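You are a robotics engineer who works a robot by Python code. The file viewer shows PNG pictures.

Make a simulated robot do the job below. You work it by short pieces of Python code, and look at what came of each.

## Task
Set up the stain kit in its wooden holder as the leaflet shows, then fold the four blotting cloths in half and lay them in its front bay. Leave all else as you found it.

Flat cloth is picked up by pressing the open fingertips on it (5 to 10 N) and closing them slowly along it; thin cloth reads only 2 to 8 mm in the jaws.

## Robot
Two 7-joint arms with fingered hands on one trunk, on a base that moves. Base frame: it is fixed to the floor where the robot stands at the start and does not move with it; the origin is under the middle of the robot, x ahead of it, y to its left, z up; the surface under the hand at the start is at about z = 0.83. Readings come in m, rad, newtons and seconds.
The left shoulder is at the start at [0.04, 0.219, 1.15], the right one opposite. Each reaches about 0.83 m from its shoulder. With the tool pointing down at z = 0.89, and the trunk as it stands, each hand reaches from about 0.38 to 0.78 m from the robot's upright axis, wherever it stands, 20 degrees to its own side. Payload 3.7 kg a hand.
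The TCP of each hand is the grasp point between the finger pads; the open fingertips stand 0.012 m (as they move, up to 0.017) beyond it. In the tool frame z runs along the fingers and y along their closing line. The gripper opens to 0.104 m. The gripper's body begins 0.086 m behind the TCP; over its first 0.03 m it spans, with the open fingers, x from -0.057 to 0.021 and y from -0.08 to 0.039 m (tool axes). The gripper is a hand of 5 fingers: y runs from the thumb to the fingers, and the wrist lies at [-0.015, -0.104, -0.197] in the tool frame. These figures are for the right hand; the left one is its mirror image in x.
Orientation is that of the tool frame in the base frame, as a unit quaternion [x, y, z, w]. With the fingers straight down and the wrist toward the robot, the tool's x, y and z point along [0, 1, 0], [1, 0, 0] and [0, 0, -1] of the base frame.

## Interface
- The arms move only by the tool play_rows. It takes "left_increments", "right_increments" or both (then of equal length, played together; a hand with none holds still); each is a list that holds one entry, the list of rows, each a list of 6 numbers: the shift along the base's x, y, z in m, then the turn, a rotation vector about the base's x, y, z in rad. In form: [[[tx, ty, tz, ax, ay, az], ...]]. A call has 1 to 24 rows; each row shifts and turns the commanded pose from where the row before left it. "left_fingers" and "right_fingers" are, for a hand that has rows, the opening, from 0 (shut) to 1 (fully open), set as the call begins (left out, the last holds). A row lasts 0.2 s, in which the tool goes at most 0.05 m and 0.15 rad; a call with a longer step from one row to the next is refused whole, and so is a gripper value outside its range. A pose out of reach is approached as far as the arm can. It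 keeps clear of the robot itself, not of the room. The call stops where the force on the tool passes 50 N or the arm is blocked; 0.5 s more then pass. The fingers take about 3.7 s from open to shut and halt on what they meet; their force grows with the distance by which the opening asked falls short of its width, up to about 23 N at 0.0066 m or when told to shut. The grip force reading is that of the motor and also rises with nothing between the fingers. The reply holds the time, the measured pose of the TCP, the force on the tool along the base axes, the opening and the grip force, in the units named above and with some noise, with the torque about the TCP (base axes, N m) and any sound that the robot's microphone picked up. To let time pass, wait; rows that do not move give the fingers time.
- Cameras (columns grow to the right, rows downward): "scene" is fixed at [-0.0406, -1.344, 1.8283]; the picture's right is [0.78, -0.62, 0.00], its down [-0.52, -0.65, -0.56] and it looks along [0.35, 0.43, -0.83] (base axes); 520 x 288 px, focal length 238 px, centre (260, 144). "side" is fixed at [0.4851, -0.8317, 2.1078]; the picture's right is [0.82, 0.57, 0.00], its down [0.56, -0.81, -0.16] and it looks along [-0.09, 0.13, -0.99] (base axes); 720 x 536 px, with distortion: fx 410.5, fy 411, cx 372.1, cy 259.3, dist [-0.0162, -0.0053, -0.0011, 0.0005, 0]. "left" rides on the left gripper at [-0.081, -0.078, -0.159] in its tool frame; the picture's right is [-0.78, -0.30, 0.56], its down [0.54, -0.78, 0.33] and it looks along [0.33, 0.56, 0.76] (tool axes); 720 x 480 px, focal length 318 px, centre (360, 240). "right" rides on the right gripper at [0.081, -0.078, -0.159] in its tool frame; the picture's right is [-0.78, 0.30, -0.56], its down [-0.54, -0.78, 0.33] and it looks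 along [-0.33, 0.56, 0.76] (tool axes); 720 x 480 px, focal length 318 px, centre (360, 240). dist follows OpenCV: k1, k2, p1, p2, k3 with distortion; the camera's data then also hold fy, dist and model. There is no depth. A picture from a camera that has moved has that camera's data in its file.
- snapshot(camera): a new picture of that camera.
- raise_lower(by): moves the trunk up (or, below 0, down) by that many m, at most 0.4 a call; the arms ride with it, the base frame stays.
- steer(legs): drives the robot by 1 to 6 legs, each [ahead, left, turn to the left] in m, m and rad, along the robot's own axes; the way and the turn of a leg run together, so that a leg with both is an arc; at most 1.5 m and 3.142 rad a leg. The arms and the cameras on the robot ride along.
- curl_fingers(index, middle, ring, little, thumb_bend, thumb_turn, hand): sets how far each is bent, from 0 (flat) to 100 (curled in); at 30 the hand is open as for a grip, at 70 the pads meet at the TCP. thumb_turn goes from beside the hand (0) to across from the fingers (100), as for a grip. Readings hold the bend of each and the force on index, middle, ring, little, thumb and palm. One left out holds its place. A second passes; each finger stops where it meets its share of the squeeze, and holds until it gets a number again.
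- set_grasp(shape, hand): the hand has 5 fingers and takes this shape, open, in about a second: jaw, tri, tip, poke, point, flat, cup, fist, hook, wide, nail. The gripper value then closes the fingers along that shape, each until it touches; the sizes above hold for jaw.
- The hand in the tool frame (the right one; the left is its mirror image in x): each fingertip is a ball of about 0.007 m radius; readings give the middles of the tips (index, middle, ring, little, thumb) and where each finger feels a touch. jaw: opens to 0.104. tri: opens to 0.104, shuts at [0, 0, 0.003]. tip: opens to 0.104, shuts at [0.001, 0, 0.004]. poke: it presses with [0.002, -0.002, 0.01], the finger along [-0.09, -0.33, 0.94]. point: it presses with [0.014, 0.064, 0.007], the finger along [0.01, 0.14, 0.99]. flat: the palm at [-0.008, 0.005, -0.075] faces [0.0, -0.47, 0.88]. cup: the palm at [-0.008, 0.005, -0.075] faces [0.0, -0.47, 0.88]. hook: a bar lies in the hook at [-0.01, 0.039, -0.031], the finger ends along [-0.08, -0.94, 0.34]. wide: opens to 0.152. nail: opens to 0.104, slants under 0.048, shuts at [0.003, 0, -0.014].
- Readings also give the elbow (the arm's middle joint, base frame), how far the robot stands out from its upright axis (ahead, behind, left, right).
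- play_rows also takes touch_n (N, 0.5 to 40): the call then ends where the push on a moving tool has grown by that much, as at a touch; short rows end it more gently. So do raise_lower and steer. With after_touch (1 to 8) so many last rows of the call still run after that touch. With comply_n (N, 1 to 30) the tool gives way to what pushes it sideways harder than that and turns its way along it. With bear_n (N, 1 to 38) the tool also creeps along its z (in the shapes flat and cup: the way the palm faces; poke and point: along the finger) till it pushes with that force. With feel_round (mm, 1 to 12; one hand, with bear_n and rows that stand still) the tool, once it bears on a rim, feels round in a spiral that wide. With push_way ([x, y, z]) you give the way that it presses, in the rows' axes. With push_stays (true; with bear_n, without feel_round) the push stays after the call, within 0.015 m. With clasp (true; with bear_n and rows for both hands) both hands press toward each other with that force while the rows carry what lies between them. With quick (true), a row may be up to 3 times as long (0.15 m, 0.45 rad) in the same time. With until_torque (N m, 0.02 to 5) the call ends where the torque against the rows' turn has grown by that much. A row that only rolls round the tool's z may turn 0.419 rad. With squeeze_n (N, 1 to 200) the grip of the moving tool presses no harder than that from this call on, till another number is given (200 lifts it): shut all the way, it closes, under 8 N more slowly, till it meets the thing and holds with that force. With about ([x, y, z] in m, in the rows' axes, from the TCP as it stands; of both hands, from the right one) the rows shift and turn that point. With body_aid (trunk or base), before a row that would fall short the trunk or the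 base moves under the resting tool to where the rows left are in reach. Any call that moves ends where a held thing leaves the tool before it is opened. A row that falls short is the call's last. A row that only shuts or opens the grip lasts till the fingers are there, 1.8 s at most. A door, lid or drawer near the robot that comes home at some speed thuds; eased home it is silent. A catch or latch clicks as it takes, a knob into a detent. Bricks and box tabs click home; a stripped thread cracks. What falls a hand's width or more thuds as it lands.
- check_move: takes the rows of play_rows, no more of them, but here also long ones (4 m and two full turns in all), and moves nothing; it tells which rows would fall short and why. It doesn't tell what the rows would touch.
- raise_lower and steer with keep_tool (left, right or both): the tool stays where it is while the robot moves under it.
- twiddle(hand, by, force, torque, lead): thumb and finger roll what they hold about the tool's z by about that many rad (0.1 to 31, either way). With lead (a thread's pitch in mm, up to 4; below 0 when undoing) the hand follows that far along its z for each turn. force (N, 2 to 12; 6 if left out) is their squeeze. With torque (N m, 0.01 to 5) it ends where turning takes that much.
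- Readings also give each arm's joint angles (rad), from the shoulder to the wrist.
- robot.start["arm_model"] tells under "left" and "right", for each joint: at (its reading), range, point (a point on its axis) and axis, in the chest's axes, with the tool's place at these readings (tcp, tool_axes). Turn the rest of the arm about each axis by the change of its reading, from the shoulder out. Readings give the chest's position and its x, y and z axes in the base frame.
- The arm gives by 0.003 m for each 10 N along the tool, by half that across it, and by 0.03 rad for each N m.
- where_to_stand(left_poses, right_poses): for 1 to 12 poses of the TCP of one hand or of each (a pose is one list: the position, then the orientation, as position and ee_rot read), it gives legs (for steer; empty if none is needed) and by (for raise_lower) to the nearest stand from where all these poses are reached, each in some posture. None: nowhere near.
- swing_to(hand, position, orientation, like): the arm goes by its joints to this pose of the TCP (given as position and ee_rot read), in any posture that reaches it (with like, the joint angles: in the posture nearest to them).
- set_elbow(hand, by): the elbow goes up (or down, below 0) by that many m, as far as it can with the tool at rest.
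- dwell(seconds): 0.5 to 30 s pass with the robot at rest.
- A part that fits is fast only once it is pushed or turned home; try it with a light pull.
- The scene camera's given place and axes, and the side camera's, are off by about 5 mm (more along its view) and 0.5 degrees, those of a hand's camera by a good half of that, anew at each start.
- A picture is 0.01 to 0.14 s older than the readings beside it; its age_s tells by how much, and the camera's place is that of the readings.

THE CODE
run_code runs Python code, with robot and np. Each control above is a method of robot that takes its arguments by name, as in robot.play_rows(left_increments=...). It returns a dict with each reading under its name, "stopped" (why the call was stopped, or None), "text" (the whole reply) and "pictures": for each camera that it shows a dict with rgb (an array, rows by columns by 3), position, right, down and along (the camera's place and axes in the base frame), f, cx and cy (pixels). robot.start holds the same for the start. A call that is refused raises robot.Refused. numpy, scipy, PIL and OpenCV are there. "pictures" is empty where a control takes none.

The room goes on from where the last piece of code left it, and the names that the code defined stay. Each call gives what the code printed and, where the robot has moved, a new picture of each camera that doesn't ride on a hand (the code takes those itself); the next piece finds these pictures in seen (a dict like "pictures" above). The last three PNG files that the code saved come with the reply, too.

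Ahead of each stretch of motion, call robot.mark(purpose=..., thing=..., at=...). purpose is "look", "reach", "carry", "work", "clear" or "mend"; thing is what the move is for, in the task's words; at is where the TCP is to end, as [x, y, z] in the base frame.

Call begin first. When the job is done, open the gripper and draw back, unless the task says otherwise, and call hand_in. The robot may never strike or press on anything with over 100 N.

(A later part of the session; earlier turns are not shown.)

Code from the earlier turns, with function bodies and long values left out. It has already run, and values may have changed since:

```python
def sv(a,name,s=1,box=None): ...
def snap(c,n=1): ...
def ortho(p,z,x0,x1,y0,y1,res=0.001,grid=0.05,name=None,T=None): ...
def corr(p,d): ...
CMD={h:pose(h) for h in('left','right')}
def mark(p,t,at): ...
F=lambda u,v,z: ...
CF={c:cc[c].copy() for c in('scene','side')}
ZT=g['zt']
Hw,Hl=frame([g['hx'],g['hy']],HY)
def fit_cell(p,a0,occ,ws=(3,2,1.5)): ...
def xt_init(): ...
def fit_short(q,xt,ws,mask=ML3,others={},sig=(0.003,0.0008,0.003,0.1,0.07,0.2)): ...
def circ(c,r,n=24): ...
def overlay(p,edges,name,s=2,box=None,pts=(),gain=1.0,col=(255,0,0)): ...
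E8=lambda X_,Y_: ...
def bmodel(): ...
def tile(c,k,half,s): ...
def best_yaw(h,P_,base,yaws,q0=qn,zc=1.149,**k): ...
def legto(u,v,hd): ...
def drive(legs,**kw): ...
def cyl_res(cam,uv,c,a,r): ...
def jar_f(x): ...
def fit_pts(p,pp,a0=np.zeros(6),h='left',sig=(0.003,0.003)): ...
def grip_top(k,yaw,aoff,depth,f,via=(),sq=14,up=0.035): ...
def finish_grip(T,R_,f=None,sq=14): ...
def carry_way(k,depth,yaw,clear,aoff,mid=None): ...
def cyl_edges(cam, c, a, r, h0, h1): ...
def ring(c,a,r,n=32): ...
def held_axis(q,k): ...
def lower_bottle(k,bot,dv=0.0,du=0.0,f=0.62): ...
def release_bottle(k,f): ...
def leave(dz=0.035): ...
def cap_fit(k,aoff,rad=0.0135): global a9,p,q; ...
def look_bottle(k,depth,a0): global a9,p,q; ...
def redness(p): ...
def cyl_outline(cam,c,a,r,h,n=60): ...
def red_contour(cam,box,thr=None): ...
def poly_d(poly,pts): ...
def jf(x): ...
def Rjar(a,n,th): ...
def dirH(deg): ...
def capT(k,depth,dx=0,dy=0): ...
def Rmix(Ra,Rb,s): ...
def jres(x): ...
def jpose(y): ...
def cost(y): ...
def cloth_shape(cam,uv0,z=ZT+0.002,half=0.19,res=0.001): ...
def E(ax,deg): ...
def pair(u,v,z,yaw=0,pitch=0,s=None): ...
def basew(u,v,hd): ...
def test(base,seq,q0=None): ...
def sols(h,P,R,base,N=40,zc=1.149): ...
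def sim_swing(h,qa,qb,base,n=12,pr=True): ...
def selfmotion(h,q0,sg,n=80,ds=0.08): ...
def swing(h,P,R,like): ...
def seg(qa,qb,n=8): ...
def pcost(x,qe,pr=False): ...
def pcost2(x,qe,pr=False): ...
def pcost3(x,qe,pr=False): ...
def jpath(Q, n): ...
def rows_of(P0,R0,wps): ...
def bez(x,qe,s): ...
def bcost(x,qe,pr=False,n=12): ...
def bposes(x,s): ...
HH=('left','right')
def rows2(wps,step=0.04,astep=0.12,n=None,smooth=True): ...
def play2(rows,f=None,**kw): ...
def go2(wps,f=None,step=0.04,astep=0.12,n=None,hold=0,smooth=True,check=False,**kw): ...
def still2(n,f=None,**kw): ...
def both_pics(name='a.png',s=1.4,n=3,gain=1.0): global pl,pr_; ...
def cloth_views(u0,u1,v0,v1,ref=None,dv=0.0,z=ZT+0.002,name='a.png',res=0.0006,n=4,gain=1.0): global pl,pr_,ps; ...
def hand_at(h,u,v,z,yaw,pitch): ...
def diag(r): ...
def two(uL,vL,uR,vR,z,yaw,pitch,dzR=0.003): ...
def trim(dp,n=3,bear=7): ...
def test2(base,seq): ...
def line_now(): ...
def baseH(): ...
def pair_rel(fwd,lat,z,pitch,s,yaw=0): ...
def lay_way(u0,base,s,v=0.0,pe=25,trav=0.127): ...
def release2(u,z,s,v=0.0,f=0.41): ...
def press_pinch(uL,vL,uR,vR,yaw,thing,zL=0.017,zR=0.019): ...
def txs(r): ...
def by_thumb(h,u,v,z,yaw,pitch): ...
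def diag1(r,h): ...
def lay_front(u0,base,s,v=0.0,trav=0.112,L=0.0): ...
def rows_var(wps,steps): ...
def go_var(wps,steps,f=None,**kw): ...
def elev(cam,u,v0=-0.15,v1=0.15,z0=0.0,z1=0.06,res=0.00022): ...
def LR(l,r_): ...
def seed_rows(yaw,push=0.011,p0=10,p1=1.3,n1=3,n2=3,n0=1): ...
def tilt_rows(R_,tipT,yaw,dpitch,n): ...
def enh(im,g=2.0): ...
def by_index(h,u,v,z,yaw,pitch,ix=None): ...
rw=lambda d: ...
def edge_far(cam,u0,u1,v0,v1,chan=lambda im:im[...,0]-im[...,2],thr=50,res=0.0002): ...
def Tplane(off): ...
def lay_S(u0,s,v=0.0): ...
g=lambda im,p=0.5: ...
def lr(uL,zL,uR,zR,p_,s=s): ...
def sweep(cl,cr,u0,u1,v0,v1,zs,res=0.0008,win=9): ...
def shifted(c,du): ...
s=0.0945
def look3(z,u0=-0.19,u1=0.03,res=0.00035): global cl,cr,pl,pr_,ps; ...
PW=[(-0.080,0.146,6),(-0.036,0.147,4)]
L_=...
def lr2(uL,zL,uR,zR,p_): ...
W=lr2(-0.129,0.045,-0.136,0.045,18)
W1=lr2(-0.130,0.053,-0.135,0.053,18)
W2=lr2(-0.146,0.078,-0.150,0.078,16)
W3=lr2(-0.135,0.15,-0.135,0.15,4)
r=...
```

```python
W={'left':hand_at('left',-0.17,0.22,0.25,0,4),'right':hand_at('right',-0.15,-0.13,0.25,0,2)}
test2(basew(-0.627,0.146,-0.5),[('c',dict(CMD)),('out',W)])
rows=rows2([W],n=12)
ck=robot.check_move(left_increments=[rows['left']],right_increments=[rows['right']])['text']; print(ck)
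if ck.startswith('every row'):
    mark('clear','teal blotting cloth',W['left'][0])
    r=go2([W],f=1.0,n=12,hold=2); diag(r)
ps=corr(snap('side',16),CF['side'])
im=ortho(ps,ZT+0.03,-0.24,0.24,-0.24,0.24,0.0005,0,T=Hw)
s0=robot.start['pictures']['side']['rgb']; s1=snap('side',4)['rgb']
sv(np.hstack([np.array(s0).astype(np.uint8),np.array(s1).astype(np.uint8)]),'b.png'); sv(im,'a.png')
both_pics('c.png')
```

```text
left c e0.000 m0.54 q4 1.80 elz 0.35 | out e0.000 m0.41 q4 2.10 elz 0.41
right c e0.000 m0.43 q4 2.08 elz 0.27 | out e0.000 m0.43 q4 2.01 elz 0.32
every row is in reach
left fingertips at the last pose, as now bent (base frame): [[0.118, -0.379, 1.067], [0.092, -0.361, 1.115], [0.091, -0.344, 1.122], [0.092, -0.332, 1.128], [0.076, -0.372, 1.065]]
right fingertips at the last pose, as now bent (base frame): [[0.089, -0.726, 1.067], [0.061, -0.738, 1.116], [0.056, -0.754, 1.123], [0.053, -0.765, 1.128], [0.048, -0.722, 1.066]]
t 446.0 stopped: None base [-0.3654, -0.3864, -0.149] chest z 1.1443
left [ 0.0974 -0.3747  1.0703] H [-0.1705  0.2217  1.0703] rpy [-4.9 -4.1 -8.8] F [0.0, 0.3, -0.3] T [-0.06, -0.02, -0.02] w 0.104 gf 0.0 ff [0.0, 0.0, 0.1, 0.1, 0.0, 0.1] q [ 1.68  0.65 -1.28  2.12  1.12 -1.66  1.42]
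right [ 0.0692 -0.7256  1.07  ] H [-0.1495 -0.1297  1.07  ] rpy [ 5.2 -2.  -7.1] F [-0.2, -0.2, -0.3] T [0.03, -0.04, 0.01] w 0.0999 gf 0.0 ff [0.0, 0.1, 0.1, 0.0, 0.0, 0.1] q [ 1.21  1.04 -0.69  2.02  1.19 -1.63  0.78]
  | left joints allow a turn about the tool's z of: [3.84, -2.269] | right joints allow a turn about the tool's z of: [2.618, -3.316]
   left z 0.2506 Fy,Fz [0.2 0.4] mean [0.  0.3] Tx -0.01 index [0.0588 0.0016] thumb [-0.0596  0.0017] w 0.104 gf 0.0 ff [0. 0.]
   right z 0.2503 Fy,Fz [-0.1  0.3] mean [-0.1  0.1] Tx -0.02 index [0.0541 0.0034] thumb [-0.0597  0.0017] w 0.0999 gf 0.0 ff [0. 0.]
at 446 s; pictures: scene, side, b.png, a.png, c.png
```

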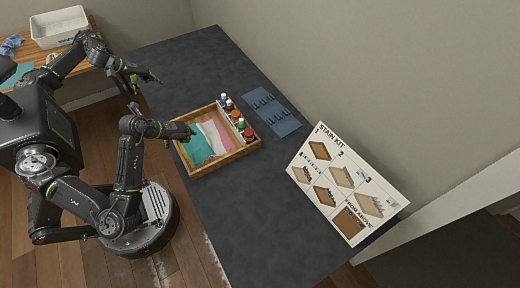

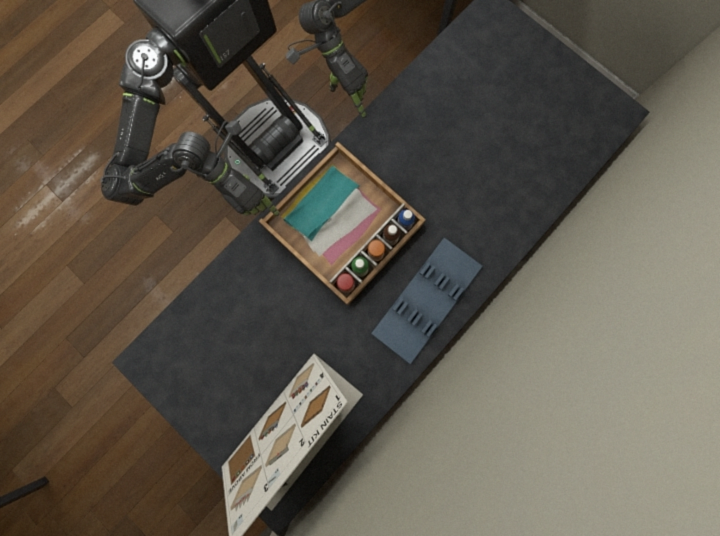

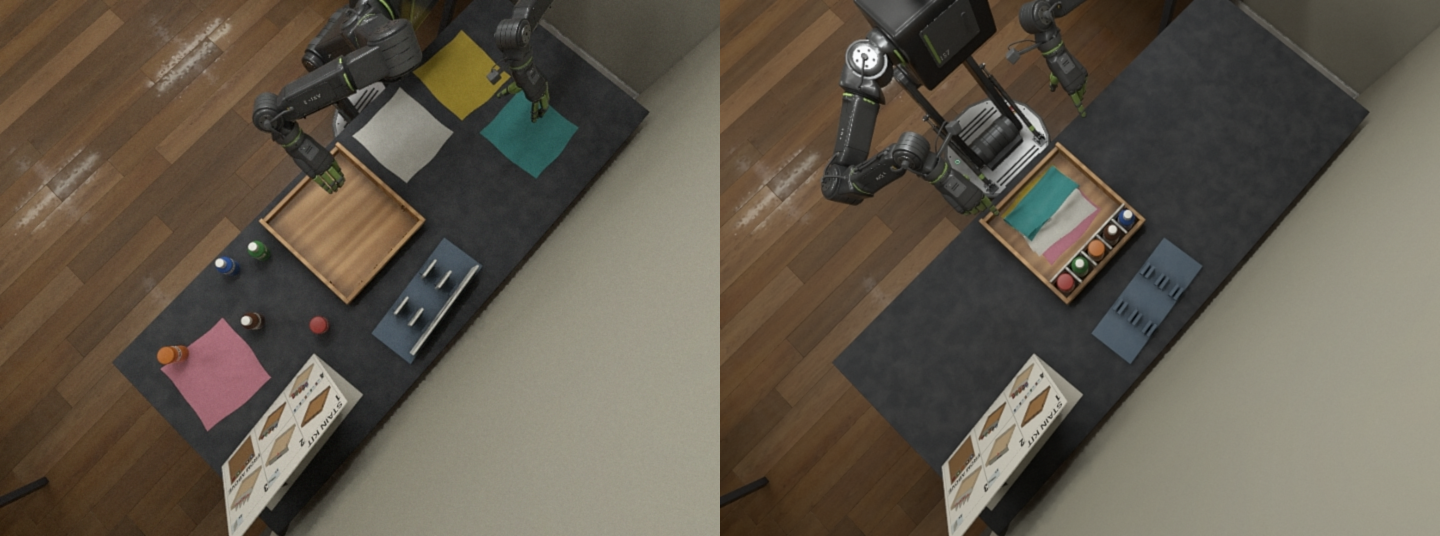

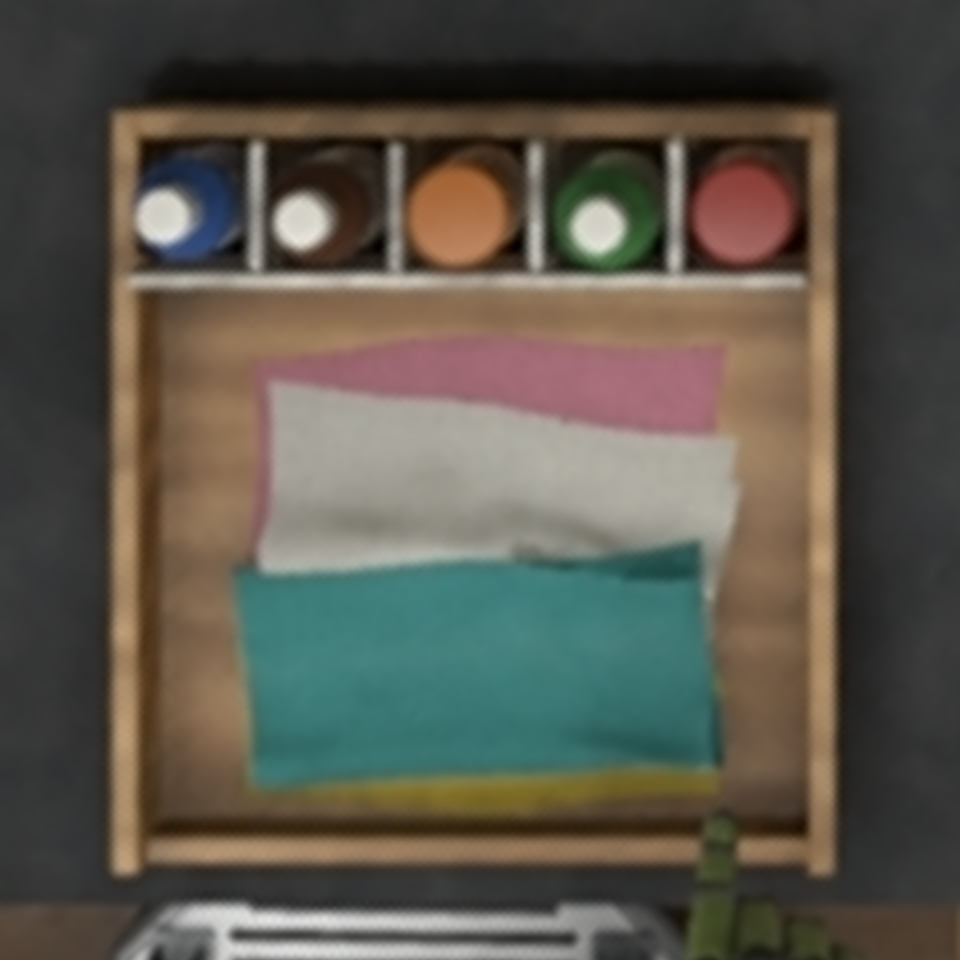

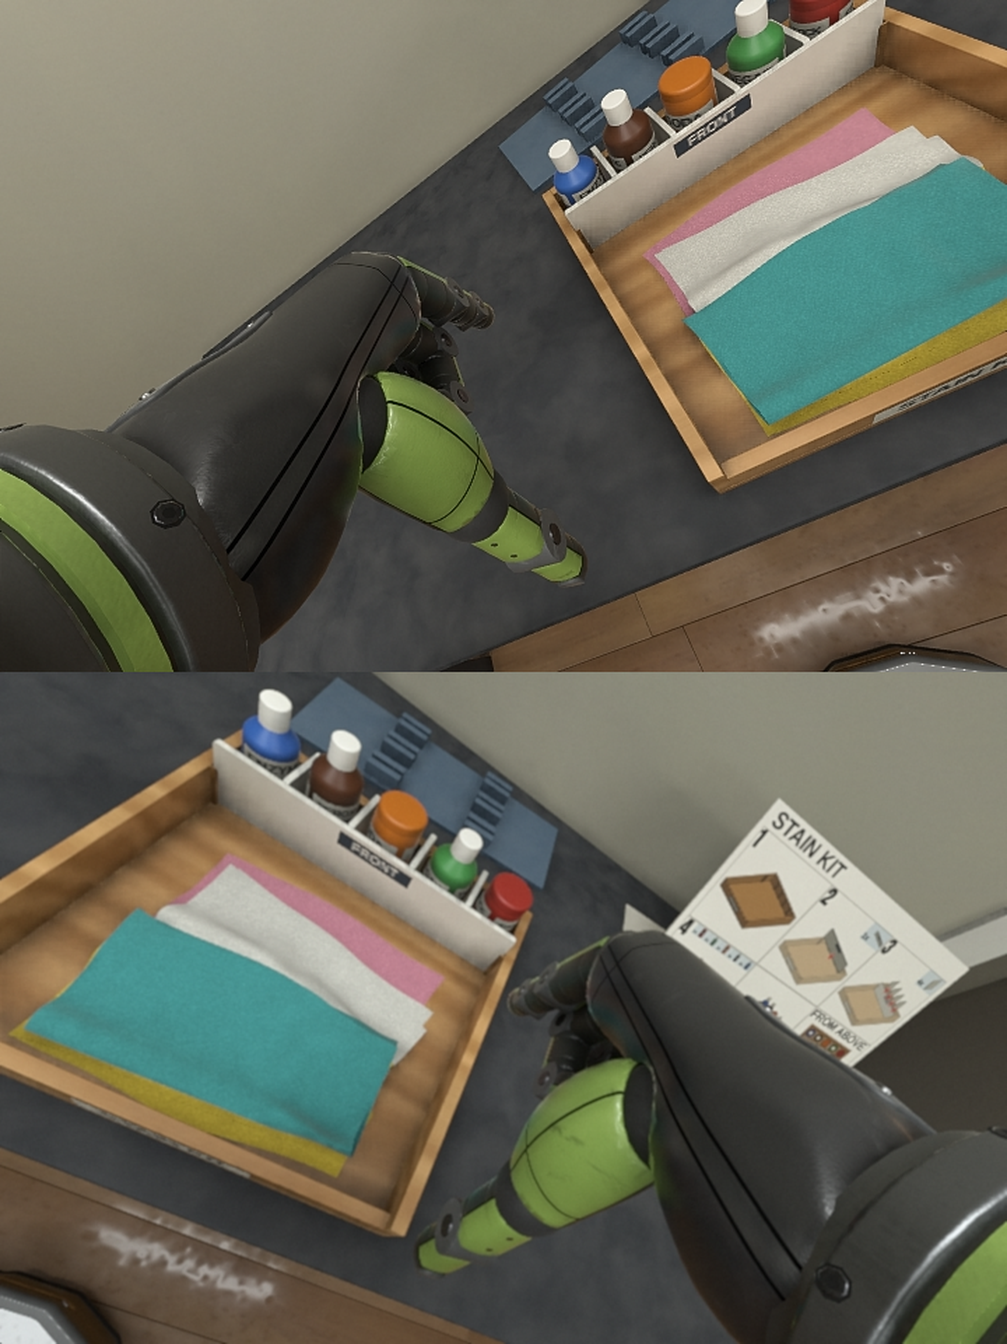

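Request:
hand_in()

```text
Handed in.
```

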